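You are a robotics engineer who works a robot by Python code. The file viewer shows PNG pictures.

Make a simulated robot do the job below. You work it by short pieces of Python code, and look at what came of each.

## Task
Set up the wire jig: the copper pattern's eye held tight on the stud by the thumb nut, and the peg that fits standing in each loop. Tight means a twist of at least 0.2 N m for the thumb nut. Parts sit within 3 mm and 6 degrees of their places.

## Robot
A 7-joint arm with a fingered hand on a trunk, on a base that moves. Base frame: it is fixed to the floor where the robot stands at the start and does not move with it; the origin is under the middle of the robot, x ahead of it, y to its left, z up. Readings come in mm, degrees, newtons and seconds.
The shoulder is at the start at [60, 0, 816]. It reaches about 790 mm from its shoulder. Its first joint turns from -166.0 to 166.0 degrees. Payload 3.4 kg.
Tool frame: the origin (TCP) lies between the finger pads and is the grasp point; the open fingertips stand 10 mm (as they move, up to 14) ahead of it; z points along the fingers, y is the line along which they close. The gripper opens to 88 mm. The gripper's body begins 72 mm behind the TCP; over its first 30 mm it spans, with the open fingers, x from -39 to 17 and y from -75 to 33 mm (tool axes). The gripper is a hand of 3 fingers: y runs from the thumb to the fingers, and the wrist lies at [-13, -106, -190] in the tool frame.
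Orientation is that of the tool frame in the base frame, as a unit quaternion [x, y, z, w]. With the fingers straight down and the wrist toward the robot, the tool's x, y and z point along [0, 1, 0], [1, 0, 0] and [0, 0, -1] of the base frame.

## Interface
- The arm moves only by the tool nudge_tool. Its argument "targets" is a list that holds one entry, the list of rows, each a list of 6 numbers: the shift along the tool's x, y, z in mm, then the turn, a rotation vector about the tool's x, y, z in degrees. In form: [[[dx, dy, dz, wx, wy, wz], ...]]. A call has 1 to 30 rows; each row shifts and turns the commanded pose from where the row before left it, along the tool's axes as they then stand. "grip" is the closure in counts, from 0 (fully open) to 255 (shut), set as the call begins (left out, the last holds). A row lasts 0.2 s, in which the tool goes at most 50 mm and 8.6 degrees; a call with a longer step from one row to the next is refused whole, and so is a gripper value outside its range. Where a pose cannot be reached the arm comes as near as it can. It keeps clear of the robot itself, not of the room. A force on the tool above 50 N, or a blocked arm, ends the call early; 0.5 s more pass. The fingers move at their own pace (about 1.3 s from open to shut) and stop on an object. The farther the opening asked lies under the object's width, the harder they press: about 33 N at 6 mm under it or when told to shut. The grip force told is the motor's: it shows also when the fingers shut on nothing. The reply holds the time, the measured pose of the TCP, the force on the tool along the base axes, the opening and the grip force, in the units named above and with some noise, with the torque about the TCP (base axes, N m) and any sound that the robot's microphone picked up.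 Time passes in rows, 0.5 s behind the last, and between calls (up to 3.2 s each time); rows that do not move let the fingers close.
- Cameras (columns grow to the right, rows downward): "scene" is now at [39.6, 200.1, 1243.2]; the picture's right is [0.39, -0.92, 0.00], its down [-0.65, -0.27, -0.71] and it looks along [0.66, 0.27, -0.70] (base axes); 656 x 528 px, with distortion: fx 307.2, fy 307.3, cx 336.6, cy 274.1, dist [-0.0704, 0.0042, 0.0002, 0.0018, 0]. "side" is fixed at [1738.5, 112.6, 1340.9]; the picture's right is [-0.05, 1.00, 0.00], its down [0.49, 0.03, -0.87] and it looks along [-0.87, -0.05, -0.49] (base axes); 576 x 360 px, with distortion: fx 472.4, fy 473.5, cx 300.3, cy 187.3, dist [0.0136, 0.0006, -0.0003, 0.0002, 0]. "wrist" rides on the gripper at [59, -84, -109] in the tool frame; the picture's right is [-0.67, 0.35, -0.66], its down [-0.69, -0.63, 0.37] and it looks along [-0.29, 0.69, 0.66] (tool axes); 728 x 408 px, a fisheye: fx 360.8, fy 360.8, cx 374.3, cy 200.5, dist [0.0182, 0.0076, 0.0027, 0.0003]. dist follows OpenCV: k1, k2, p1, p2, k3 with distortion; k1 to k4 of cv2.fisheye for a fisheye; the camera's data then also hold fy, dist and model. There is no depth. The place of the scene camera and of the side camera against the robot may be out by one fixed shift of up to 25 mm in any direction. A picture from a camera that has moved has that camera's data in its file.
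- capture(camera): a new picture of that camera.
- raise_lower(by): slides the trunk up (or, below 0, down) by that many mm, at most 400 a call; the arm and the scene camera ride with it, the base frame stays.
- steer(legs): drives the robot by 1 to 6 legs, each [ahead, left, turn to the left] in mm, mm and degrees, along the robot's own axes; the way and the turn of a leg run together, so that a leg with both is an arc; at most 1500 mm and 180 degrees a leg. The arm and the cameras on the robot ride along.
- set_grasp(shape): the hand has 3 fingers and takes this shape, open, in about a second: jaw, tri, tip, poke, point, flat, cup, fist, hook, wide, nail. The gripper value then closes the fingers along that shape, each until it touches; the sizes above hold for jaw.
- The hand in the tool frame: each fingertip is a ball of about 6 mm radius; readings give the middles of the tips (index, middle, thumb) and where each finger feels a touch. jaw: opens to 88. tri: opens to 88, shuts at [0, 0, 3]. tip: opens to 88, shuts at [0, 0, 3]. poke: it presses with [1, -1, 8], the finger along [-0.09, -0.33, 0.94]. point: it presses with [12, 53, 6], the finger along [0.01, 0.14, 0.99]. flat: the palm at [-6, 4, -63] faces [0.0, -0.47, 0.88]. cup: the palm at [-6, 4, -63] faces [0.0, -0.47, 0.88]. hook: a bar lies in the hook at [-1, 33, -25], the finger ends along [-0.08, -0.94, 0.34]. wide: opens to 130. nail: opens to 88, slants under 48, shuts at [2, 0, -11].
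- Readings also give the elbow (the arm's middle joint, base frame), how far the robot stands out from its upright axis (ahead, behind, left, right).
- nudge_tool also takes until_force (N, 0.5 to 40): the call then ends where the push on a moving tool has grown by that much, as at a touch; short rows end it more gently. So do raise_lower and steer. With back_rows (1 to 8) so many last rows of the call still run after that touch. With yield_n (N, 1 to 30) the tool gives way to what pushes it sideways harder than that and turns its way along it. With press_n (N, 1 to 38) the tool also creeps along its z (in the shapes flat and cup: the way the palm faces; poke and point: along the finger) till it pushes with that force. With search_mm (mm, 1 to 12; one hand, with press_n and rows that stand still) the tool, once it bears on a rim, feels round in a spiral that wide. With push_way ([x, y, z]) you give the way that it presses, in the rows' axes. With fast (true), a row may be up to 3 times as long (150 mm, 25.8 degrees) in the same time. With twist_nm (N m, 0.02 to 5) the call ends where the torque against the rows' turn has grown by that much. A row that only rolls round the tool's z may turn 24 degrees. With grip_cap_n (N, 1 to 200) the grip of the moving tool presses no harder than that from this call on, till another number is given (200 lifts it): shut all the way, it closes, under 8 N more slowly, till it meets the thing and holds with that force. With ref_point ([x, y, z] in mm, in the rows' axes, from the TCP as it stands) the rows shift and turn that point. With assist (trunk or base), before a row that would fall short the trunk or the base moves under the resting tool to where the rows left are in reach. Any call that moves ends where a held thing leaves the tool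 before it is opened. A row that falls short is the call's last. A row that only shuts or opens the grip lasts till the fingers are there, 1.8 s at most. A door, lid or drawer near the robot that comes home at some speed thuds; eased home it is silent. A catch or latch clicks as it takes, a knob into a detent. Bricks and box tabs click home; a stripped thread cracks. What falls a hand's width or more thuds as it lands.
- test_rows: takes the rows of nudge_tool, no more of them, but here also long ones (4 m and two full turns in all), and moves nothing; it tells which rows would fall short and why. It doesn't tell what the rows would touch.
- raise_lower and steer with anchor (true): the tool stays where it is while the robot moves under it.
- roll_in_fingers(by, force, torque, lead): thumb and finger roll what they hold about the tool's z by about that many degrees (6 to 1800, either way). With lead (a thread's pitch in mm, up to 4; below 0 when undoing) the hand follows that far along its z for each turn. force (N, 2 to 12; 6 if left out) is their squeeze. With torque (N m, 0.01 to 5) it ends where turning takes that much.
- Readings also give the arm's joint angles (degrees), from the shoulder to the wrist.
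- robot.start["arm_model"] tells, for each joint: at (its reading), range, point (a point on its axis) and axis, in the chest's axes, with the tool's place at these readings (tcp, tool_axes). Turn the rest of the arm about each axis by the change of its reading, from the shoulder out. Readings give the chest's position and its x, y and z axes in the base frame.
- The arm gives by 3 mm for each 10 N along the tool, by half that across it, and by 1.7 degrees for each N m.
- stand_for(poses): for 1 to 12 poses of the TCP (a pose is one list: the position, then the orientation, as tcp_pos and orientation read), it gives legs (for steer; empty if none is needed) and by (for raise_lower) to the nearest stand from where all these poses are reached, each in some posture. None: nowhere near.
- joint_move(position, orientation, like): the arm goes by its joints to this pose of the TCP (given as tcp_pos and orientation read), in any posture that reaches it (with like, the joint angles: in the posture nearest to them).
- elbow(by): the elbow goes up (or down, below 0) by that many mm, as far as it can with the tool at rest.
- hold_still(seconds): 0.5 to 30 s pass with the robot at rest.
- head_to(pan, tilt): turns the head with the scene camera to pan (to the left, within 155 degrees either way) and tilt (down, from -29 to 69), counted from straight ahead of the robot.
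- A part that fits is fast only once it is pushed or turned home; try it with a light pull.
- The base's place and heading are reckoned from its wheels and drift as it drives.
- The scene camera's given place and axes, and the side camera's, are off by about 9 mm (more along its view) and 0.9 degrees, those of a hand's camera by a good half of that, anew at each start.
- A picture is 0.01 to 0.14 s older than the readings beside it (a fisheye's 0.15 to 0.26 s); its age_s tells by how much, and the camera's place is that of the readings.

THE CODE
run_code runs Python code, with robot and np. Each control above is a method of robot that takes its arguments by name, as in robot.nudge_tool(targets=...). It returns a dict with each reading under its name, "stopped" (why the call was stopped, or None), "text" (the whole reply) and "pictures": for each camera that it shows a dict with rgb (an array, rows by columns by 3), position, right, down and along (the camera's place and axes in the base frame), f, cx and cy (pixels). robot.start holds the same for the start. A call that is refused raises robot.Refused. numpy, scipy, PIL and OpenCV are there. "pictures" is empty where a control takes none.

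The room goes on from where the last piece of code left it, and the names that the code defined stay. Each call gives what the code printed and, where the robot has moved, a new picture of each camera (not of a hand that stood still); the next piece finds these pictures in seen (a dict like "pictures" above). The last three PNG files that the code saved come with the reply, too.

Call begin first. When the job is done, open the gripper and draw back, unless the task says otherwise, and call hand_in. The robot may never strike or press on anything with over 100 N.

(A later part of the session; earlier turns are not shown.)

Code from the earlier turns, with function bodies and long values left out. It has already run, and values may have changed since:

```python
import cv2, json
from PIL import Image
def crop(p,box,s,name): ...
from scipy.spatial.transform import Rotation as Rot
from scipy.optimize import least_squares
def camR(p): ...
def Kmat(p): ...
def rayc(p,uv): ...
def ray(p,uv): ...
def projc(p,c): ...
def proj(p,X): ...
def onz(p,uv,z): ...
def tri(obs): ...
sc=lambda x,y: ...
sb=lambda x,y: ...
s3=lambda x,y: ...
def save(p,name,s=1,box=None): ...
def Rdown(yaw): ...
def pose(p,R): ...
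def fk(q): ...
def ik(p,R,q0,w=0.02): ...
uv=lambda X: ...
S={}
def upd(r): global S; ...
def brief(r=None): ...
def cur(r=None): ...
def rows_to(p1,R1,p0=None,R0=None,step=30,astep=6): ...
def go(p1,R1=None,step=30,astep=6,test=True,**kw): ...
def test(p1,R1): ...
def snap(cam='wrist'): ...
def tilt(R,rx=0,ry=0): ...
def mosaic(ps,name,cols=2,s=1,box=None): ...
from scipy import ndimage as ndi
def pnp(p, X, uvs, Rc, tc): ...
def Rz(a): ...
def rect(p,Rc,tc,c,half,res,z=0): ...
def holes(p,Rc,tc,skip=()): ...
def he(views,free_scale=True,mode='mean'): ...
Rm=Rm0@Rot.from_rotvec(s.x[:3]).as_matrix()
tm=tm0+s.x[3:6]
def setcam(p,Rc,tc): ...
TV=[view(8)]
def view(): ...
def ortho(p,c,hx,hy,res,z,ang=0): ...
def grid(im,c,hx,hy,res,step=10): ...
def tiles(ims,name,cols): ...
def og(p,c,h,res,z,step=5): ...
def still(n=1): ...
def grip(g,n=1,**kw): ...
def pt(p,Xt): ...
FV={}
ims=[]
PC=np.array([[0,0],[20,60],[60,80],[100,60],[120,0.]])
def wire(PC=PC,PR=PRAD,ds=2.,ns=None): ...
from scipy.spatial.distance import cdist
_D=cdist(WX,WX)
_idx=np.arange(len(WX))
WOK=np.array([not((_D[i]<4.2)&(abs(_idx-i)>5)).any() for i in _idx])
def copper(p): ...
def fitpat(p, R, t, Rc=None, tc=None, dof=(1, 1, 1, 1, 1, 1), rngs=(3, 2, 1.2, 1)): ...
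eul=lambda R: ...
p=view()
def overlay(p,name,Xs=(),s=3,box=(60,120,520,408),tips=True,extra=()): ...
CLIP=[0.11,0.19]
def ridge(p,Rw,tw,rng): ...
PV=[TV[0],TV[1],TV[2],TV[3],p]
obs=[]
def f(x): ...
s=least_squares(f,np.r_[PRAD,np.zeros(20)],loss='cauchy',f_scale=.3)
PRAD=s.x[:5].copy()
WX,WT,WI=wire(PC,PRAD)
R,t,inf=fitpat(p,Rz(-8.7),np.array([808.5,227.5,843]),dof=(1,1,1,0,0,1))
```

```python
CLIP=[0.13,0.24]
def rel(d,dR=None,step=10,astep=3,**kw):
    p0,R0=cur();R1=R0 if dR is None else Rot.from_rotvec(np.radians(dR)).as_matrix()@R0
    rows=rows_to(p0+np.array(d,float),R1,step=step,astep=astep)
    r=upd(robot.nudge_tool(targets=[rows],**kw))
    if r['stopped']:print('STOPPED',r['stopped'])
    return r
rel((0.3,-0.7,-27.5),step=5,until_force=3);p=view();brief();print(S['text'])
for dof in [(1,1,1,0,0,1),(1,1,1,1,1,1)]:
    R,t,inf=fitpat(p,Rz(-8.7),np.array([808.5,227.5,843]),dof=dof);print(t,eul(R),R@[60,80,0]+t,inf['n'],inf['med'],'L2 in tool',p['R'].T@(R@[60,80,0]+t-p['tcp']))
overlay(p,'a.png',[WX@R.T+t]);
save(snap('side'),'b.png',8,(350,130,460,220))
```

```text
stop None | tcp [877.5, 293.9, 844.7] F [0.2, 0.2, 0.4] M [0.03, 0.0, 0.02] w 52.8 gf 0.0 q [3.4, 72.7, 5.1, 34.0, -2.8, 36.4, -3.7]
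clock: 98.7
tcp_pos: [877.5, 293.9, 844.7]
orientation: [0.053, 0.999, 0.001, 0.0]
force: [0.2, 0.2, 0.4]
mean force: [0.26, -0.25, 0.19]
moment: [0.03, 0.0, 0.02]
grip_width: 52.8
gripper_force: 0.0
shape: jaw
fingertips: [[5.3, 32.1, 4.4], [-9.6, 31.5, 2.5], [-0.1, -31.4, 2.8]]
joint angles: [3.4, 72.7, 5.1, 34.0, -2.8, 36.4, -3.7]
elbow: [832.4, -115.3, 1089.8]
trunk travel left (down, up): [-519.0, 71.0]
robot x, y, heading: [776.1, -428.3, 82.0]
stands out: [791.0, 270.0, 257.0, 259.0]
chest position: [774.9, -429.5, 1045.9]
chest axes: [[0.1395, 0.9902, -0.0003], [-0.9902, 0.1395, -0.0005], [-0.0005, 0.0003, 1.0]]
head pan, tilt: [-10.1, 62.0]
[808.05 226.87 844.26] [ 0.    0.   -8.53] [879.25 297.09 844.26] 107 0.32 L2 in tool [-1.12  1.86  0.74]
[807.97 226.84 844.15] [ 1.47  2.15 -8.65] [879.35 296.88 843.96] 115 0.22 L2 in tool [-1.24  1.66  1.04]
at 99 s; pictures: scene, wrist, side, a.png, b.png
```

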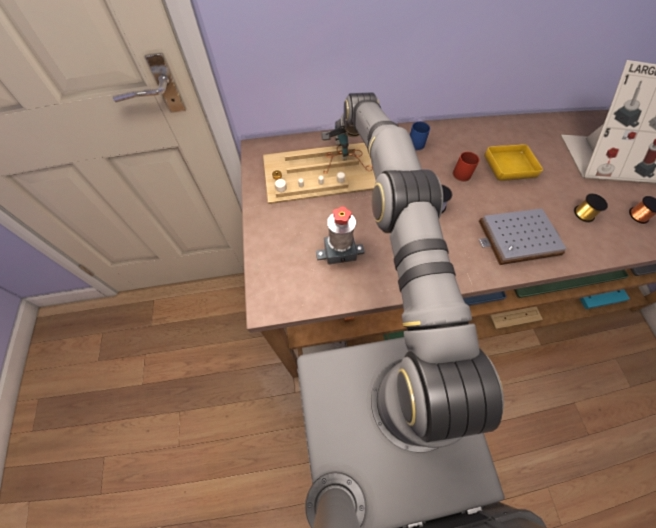

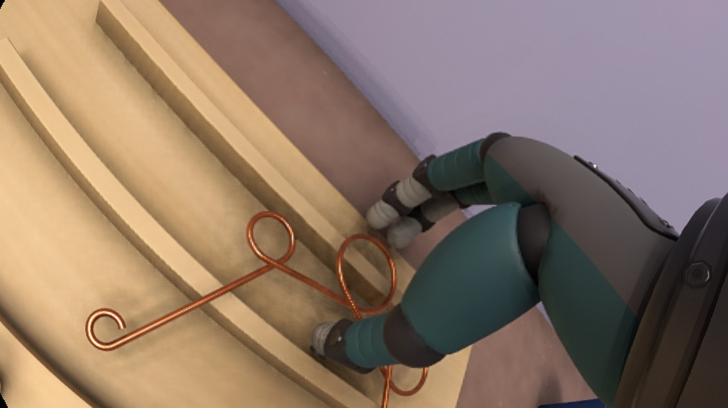

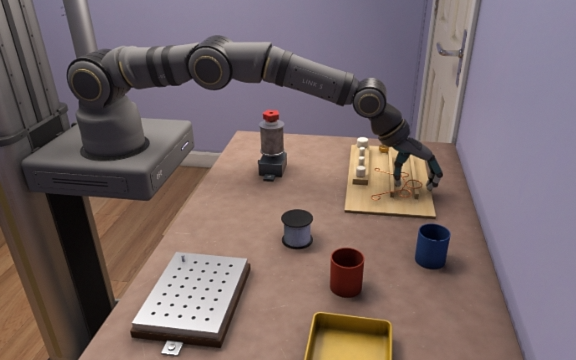

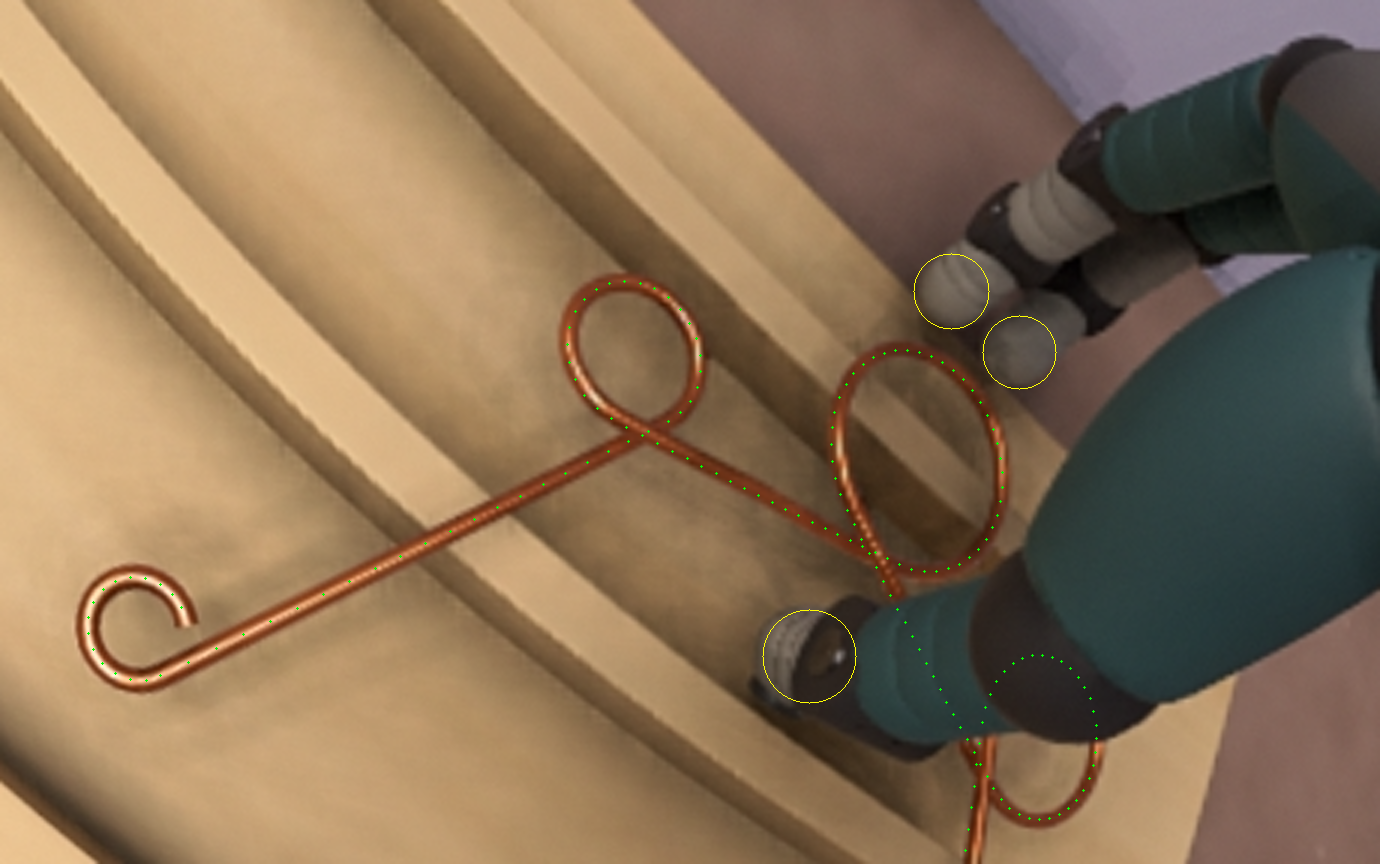

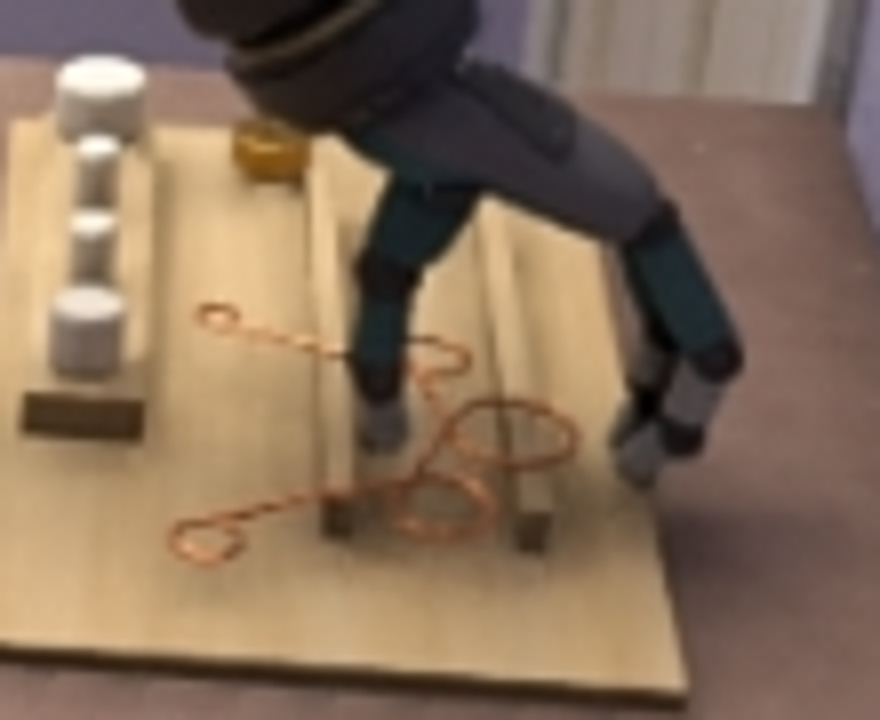

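```python
r=grip(255,8,grip_cap_n=6);print(r['text'])
p=view();brief()
def pat_tool(p,R,t,dof=(1,1,1,1,1,1),rngs=(3,2,1.2,1)): return fitpat(p,R,t,Rm,tm,dof,rngs)
Rp,tp=p['R'].T@R,p['R'].T@(t-p['tcp'])
Rp,tp,inf=pat_tool(p,Rp,tp);print('eye in tool',tp,'L2',Rp@[60,80,0]+tp,'world eul',eul(p['R']@Rp),inf['n'],inf['med'])
overlay(p,'a.png',[(WX@Rp.T+tp)@p['R'].T+p['tcp']]);
save(snap('side'),'b.png',8,(350,130,460,220))
```

```text
clock: 101.5
tcp_pos: [877.7, 294.2, 844.8]
orientation: [0.053, 0.999, 0.001, 0.0]
force: [0.9, 1.4, 2.0]
mean force: [0.2, 0.73, 0.26]
moment: [-0.04, 0.02, 0.0]
grip_width: 13.3
gripper_force: 5.6
shape: jaw
fingertips: [[4.7, 8.3, 2.8], [-8.6, 9.1, 1.8], [1.9, -7.6, 1.4]]
touch: [[5.0, 4.9, 3.3], [-9.6, 4.5, 2.9], [1.2, -5.4, -0.7]]
joint angles: [3.4, 72.7, 5.1, 33.8, -2.8, 36.4, -3.7]
elbow: [832.4, -115.3, 1089.8]
joints allow a turn about the tool's z of: [30.0, -10.0]
trunk travel left (down, up): [-519.0, 71.0]
robot x, y, heading: [776.1, -428.3, 82.0]
stands out: [777.0, 270.0, 257.0, 259.0]
chest position: [775.0, -429.4, 1045.9]
chest axes: [[0.1395, 0.9902, -0.0004], [-0.9902, 0.1395, -0.0005], [-0.0004, 0.0005, 1.0]]
head pan, tilt: [-10.1, 62.0]
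stop None | tcp [877.6, 294.2, 844.9] F [0.3, 2.6, 1.2] M [0.0, 0.02, -0.03] w 12.8 gf 6.4 q [3.4, 72.7, 5.1, 33.8, -2.8, 36.4, -3.7]
eye in tool [ 46.76  -1.85 -73.22] L2 [-11.27  12.8    6.89] world eul [-55.06  16.7  -41.5 ] 10 0.04
at 102 s; pictures: scene, wrist, side, a.png, b.png
```

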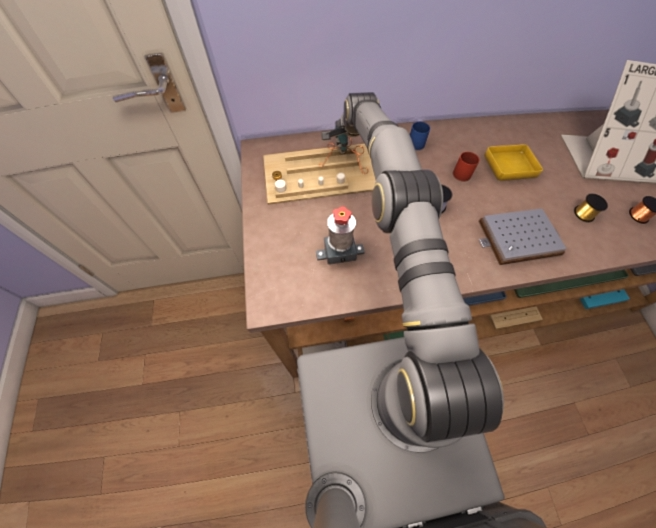

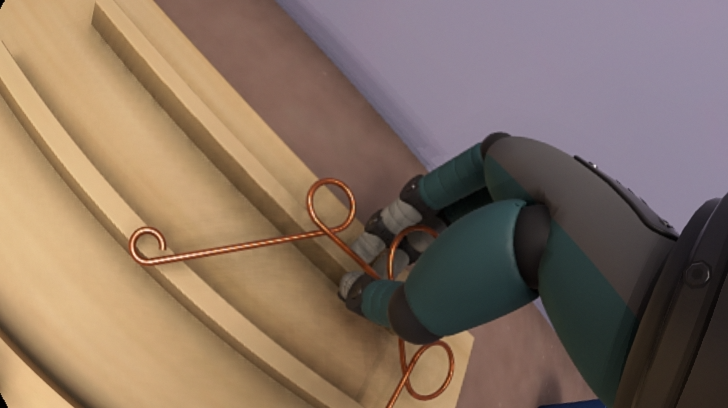

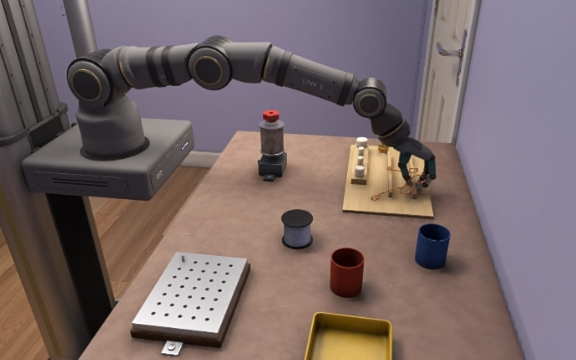

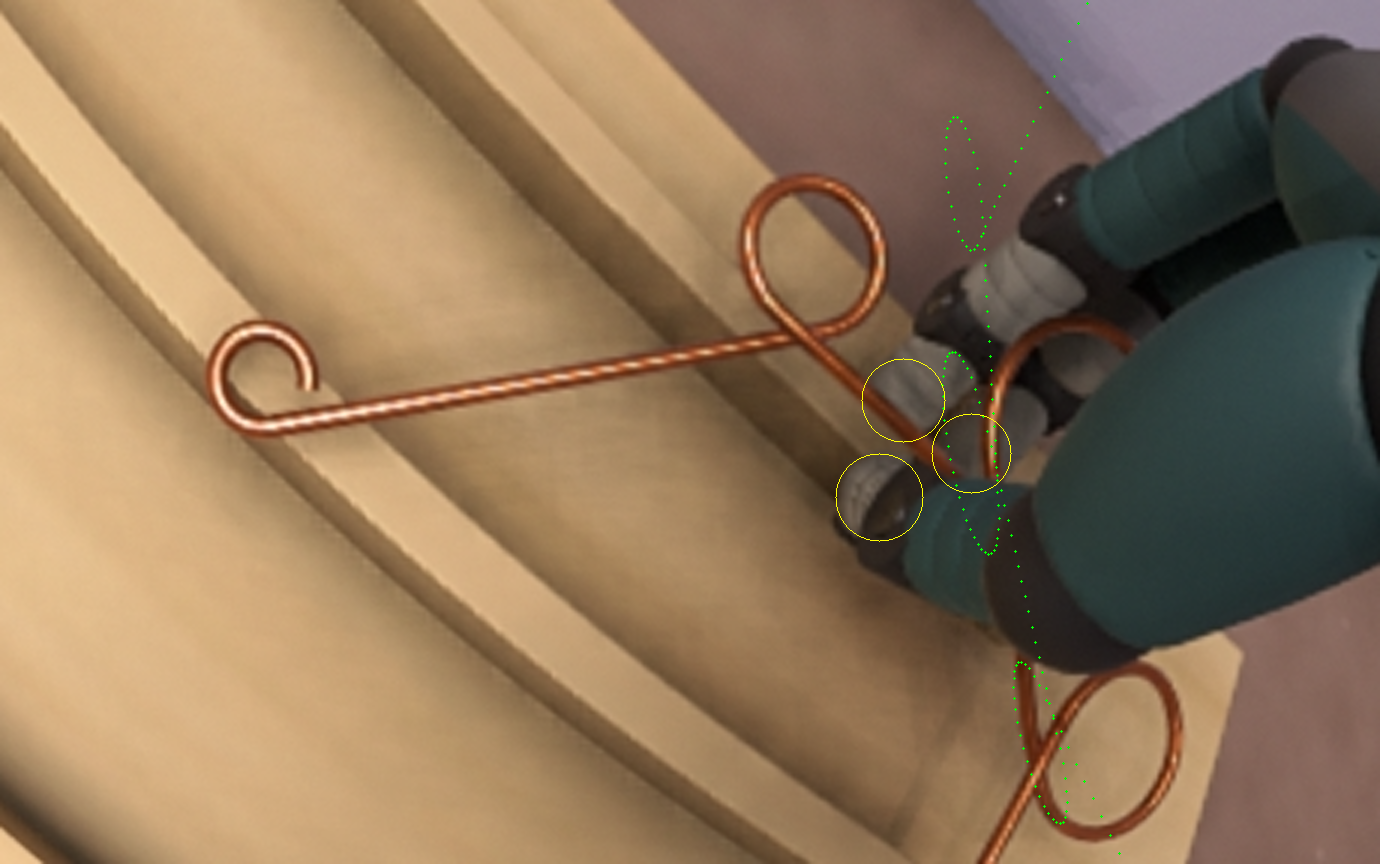

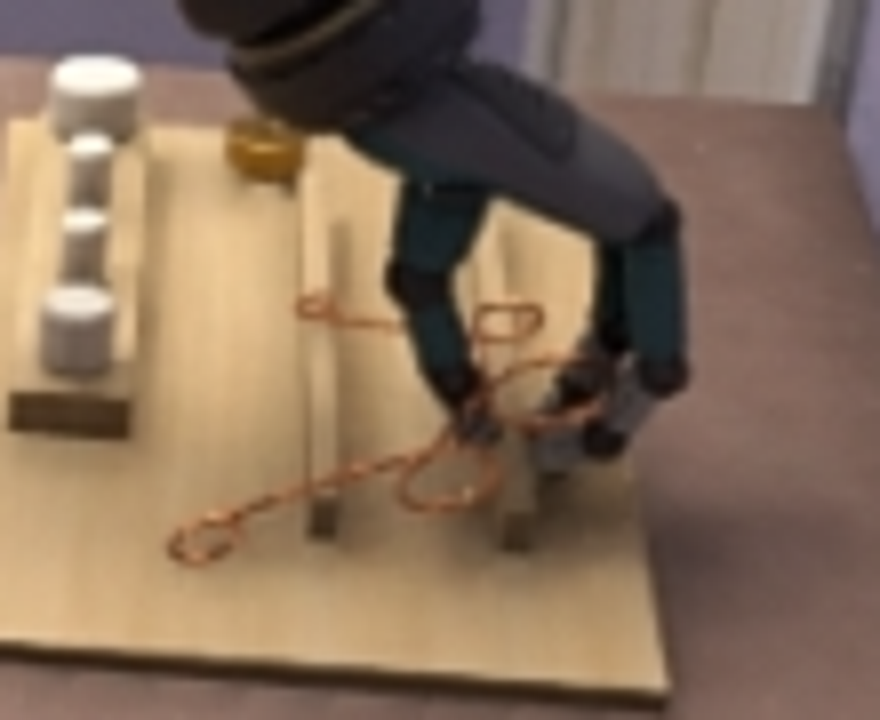

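```python
R0_,t0_=p['R'].T@Rot.from_euler('xyz',[15,0,-20],degrees=True).as_matrix(),p['R'].T@(np.array([805,255,845])-p['tcp'])
X=np.array([[0,0,0],[20,60,0],[100,60,0],[60,80,0.]]);uvs=np.array([(147,244),(331,203),(429,369),(417,256.)])
def f(x):
    R=Rot.from_rotvec(x[3:]).as_matrix()@R0_;return ((pt(p,X@R.T+t0_+x[:3])-uvs)*np.array([1,1,1,.2])[:,None]).ravel()
s=least_squares(f,np.zeros(6));Rp=Rot.from_rotvec(s.x[3:]).as_matrix()@R0_;tp=t0_+s.x[:3]
Rp,tp,inf=pat_tool(p,Rp,tp);print('eye in tool',tp,'L2',Rp@[60,80,0]+tp,'world eul',eul(p['R']@Rp),inf['n'],inf['med'])
W=(WX@Rp.T+tp)@p['R'].T+p['tcp']
print('centres world',(np.c_[PC,np.zeros(5)]@Rp.T+tp)@p['R'].T+p['tcp'])
overlay(p,'a.png',[W],s=3,box=(100,120,520,408));
im=ortho(p,(878,265),90,70,.16,841);im=grid(im,(878,265),90,70,.16)
for x in W: cv2.circle(im,(int((x[0]-788)/.16),int((335-x[1])/.16)),2,(0,160,0),-1)
for q in S['fingertips']:
    x=p['R']@q+p['tcp'];cv2.circle(im,(int((x[0]-788)/.16),int((335-x[1])/.16)),int(6/.16),(255,255,0),1)
Image.fromarray(im).save('b.png')
save(snap('scene'),'c.png',8,(255,120,400,215))
```

```text
eye in tool [ 68.61 -48.97  -0.21] L2 [-11.77   7.85 -17.82] world eul [ 17.93   6.39 -21.5 ] 105 0.31
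centres world [[804.65 254.21 845.25]
 [845.98 299.29 861.38]
 [890.58 302.17 863.05]
 [919.95 270.14 852.48]
 [915.6  210.5  831.9 ]]
at 102 s; pictures: a.png, b.png, c.png
```

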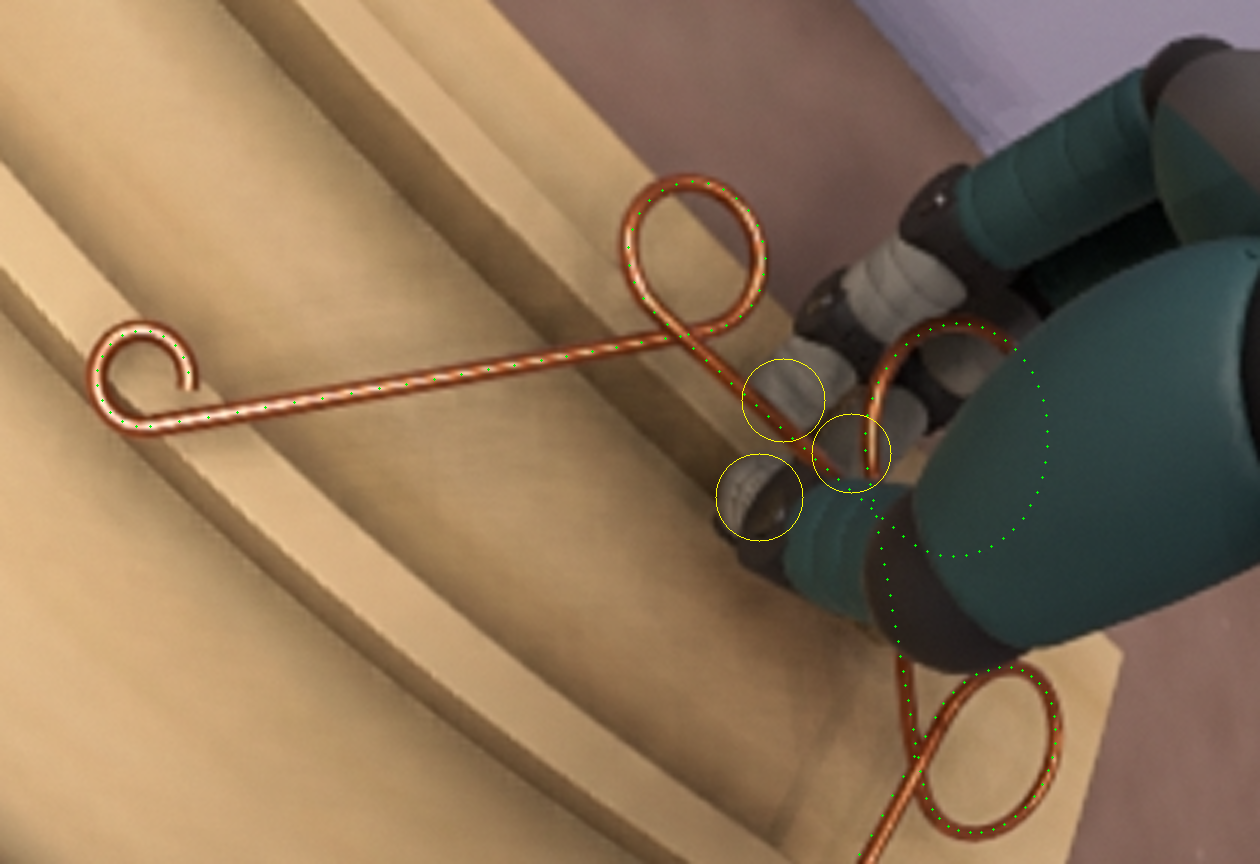

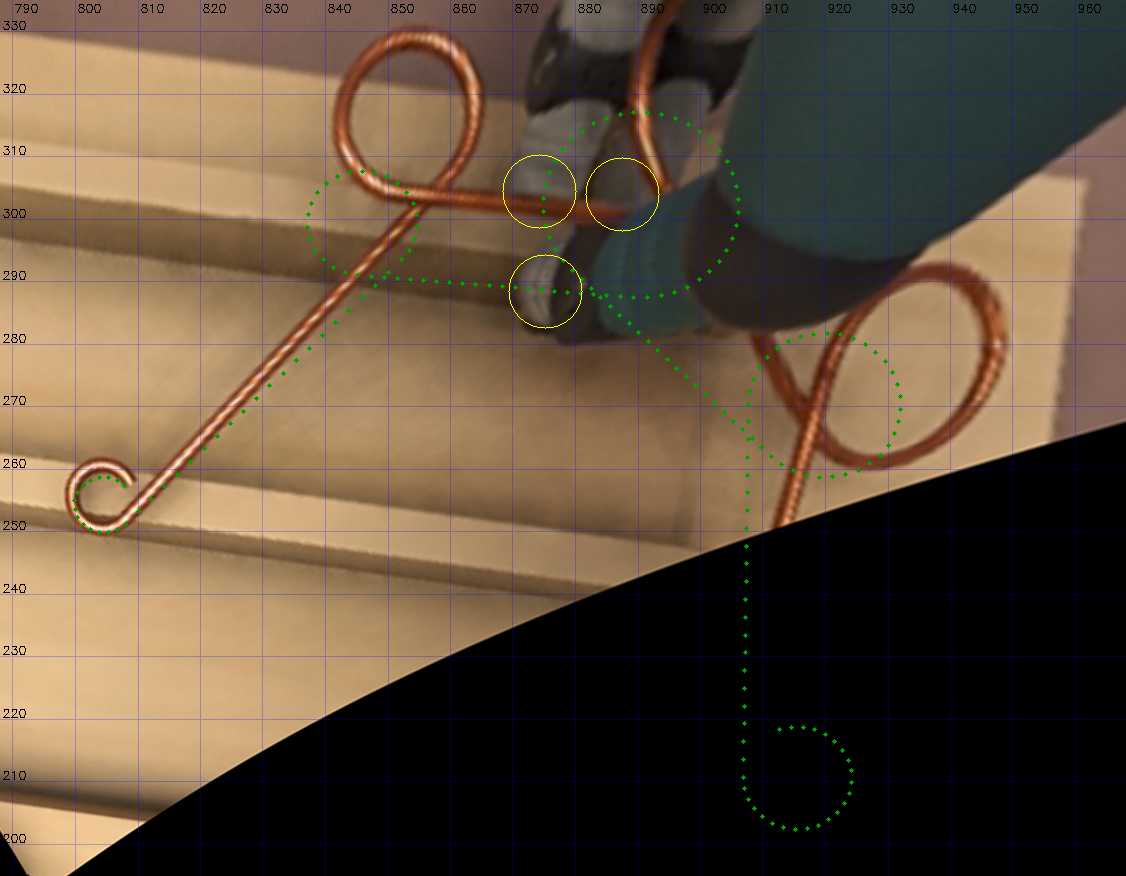

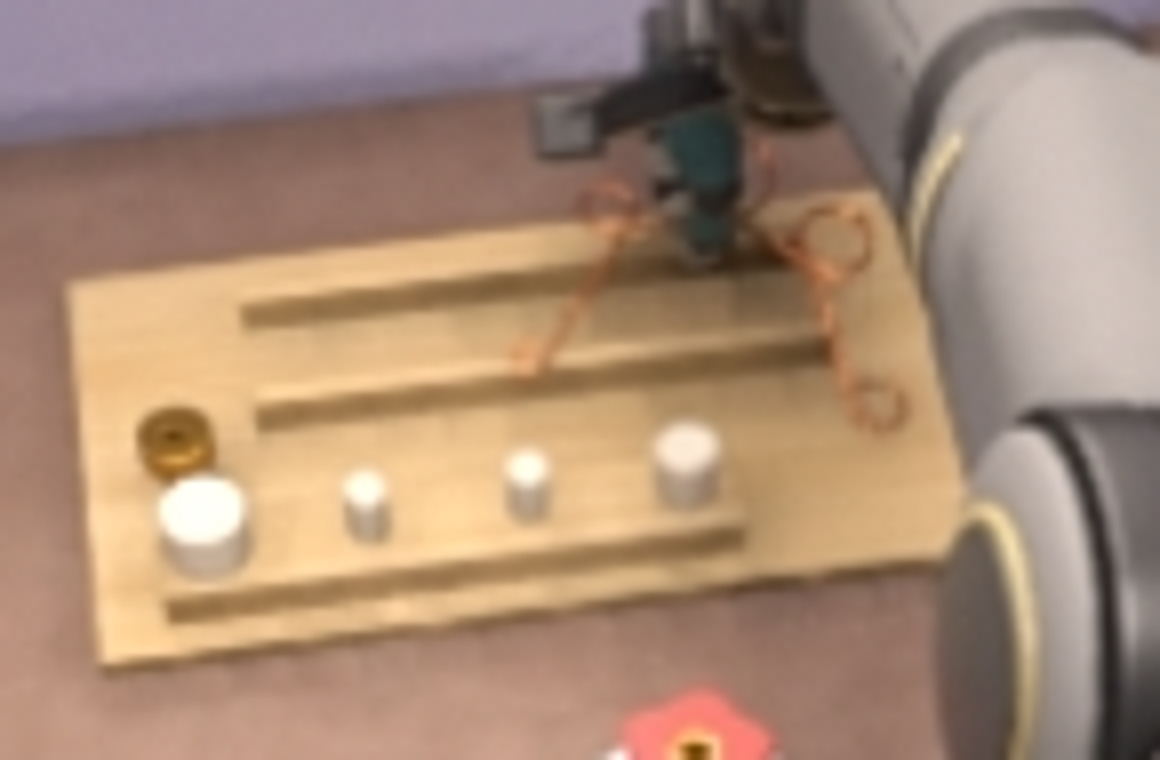

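```python
ims=[];sid=[]
for g in (195,175,155,135,105):
    r=grip(g,3);p=view();print(g,r['grip_width'],S['fingertips'],S.get('touch'),S['force'],[l for l in r['text'].split('\n') if 'sound' in l])
    ims.append(p);sid.append(snap('side'))
mosaic(ims,'a.png',3,1.4,(80,130,500,408));mosaic(sid,'b.png',3,5,(350,130,460,220))
```

```text
195 21.2 [[5.3, 15.7, 2.8], [-9.2, 15.7, 4.5], [-0.2, -15.7, 2.8]] None [-0.5, -0.7, -0.4] []
175 26.9 [[5.3, 20.2, 3.1], [-8.7, 19.1, 4.3], [0.6, -20.0, 2.8]] None [0.2, 0.2, 0.2] []
155 33.0 [[4.9, 22.5, 2.0], [-9.1, 22.2, 4.1], [0.7, -24.3, 3.1]] None [-0.2, 0.2, 0.0] []
135 40.1 [[5.4, 25.2, 2.6], [-9.6, 26.9, 3.7], [-0.6, -26.8, 2.3]] None [-0.9, 0.3, 0.2] []
105 50.3 [[4.6, 30.5, 2.6], [-10.0, 32.3, 4.2], [-0.3, -31.7, 2.9]] None [0.3, -0.7, 1.0] []
at 111 s; pictures: scene, wrist, side, a.png, b.png
```

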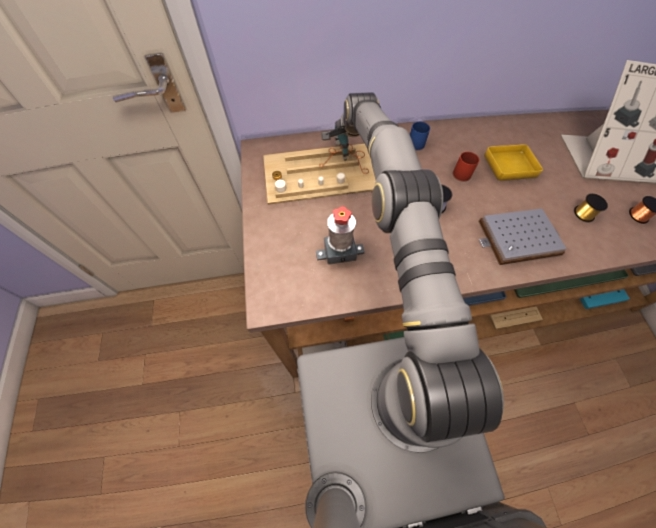

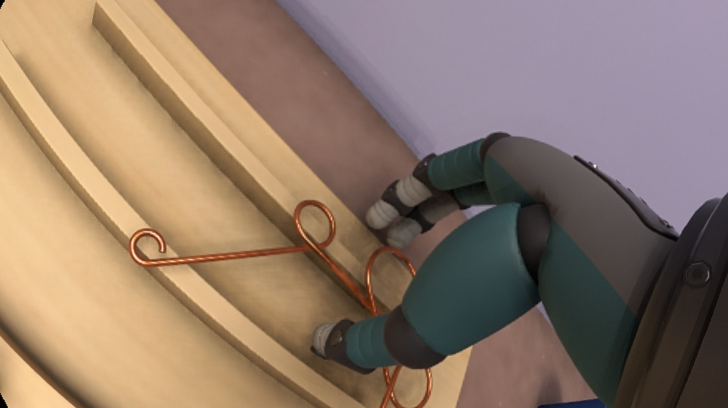

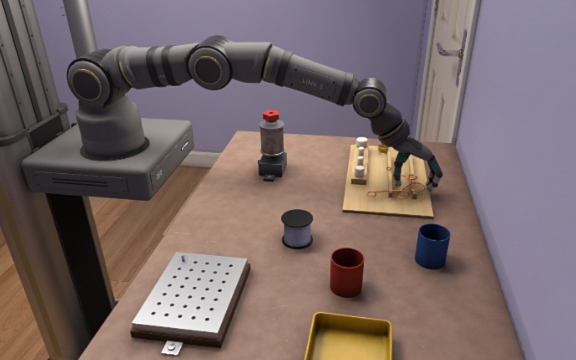

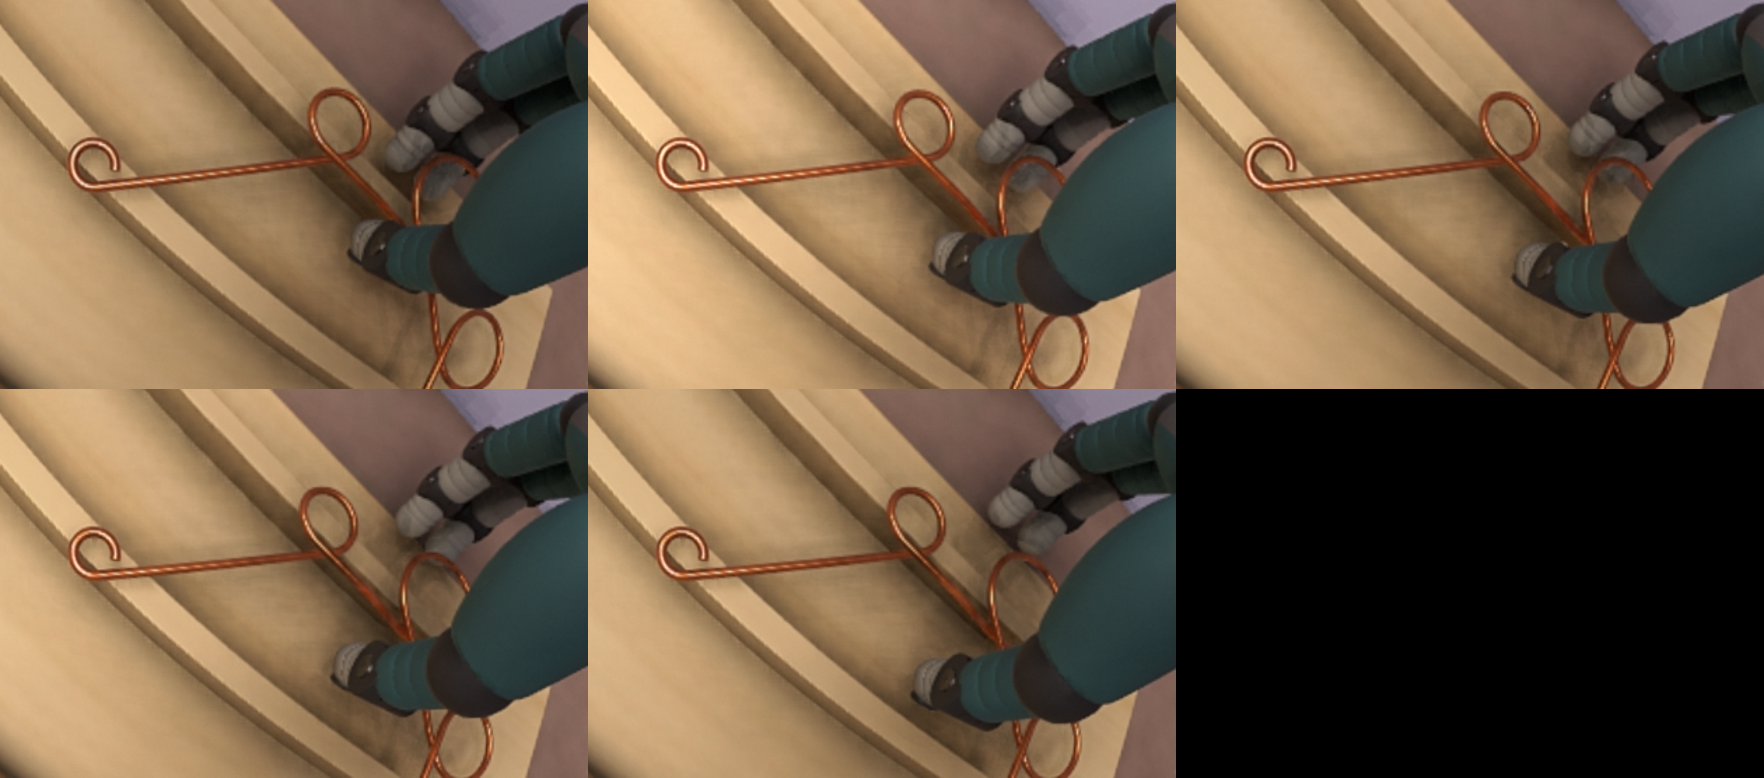

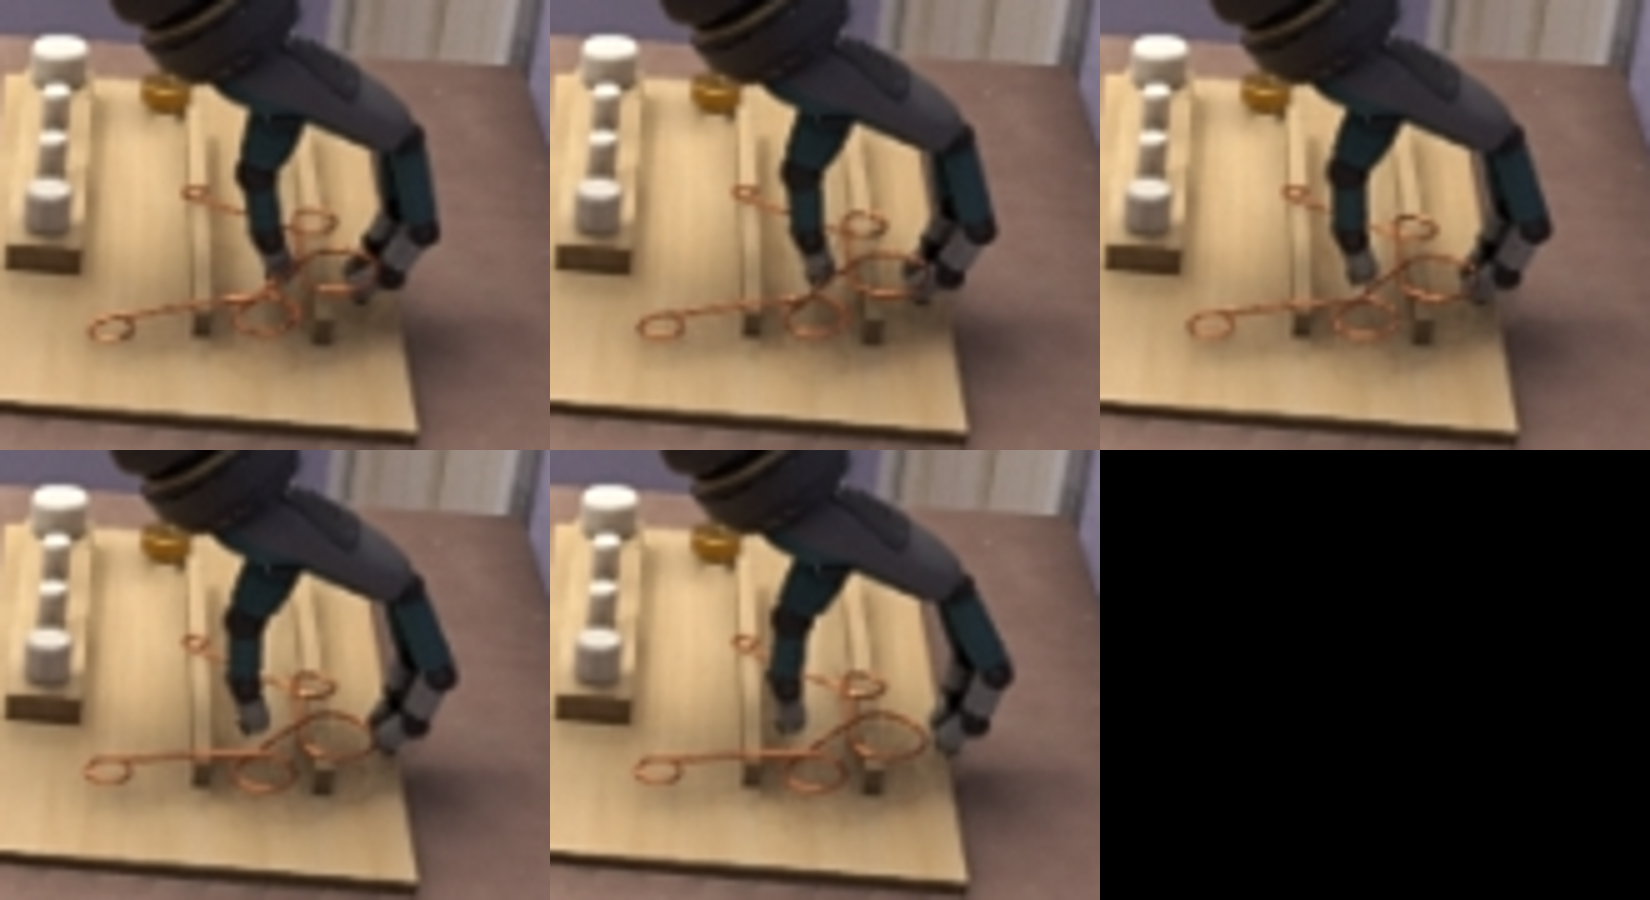

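```python
rel((0,0,40),step=8);go((905,265,925),Rdown(80));p=view();PV2=[p]
R,t,inf=fitpat(p,Rz(-21.5),np.array([804.6,254,843]));print(t,eul(R),R@[60,80,0]+t,inf['n'],inf['med'])
Image.fromarray(grid(ortho(p,(878,265),90,70,.16,842.5),(878,265),90,70,.16)).save('a.png')
go((905,230,1100),Rdown(80));test((1260,0,1130),Rdown(80));go((1260,0,1130),Rdown(80));brief()
SV=[];WV=[]
for sh,g in [('jaw',150),('tip',150),('tip',215),('nail',130),('nail',165),('nail',215)]:
    if S['shape']!=sh:upd(robot.set_grasp(shape=sh))
    grip(g,8);p=view();WV.append(p);SV.append(snap('side'));print(sh,g,S['grip_width'],S['fingertips'])
mosaic(WV,'c.png',3,4,(290,180,430,370))
save(SV[-1],'b.png',2)
```

```text
[806.55 253.86 844.99] [  1.62   2.79 -25.46] [895.13 300.26 844.33] 150 0.26
would fall short: row 5 (row 5: the arm is stretched; short by 81.0 mm and 0.0 degrees; no clear posture reaches the last pose from here; it does with the base 71.0 mm ahead and -71.0 to the left; it does with the tool turned by [30.0, -5.0, 0.0] degrees about the base axes; with assist the robot looks for a place from which the rows are in reach)
fingertips at the last pose, as now bent (base frame): [[1263.0, 32.0, 1126.0], [1278.0, 30.0, 1125.0], [1257.0, -31.0, 1126.0]]
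stop None | tcp [1194.1, 45.1, 1124.4] F [-0.4, 0.6, 0.1] M [0.03, 0.02, 0.0] w 50.1 gf 0.1 q [46.2, 53.5, 9.8, 15.9, 15.2, 82.1, -38.7]
jaw 150 37.0 [[4.4, 24.9, 3.7], [-8.3, 23.9, 3.3], [-0.4, -25.1, 2.5]]
tip 150 36.6 [[0.2, 23.7, 2.8], [-6.4, -3.2, -39.0], [0.2, -24.9, 3.0]]
tip 215 13.3 [[1.2, 13.3, 4.1], [-7.5, -3.1, -39.5], [0.2, -13.1, 2.8]]
nail 130 43.8 [[0.0, 27.5, -11.3], [-7.5, -3.9, -39.3], [1.0, -28.4, -12.5]]
nail 165 31.7 [[0.2, 21.9, -9.1], [-6.4, -3.2, -40.1], [1.3, -22.7, -11.7]]
nail 215 14.2 [[2.2, 13.2, -11.5], [-7.0, -3.6, -38.8], [2.2, -14.3, -10.4]]
at 140 s; pictures: scene, wrist, side, a.png, c.png, b.png
```

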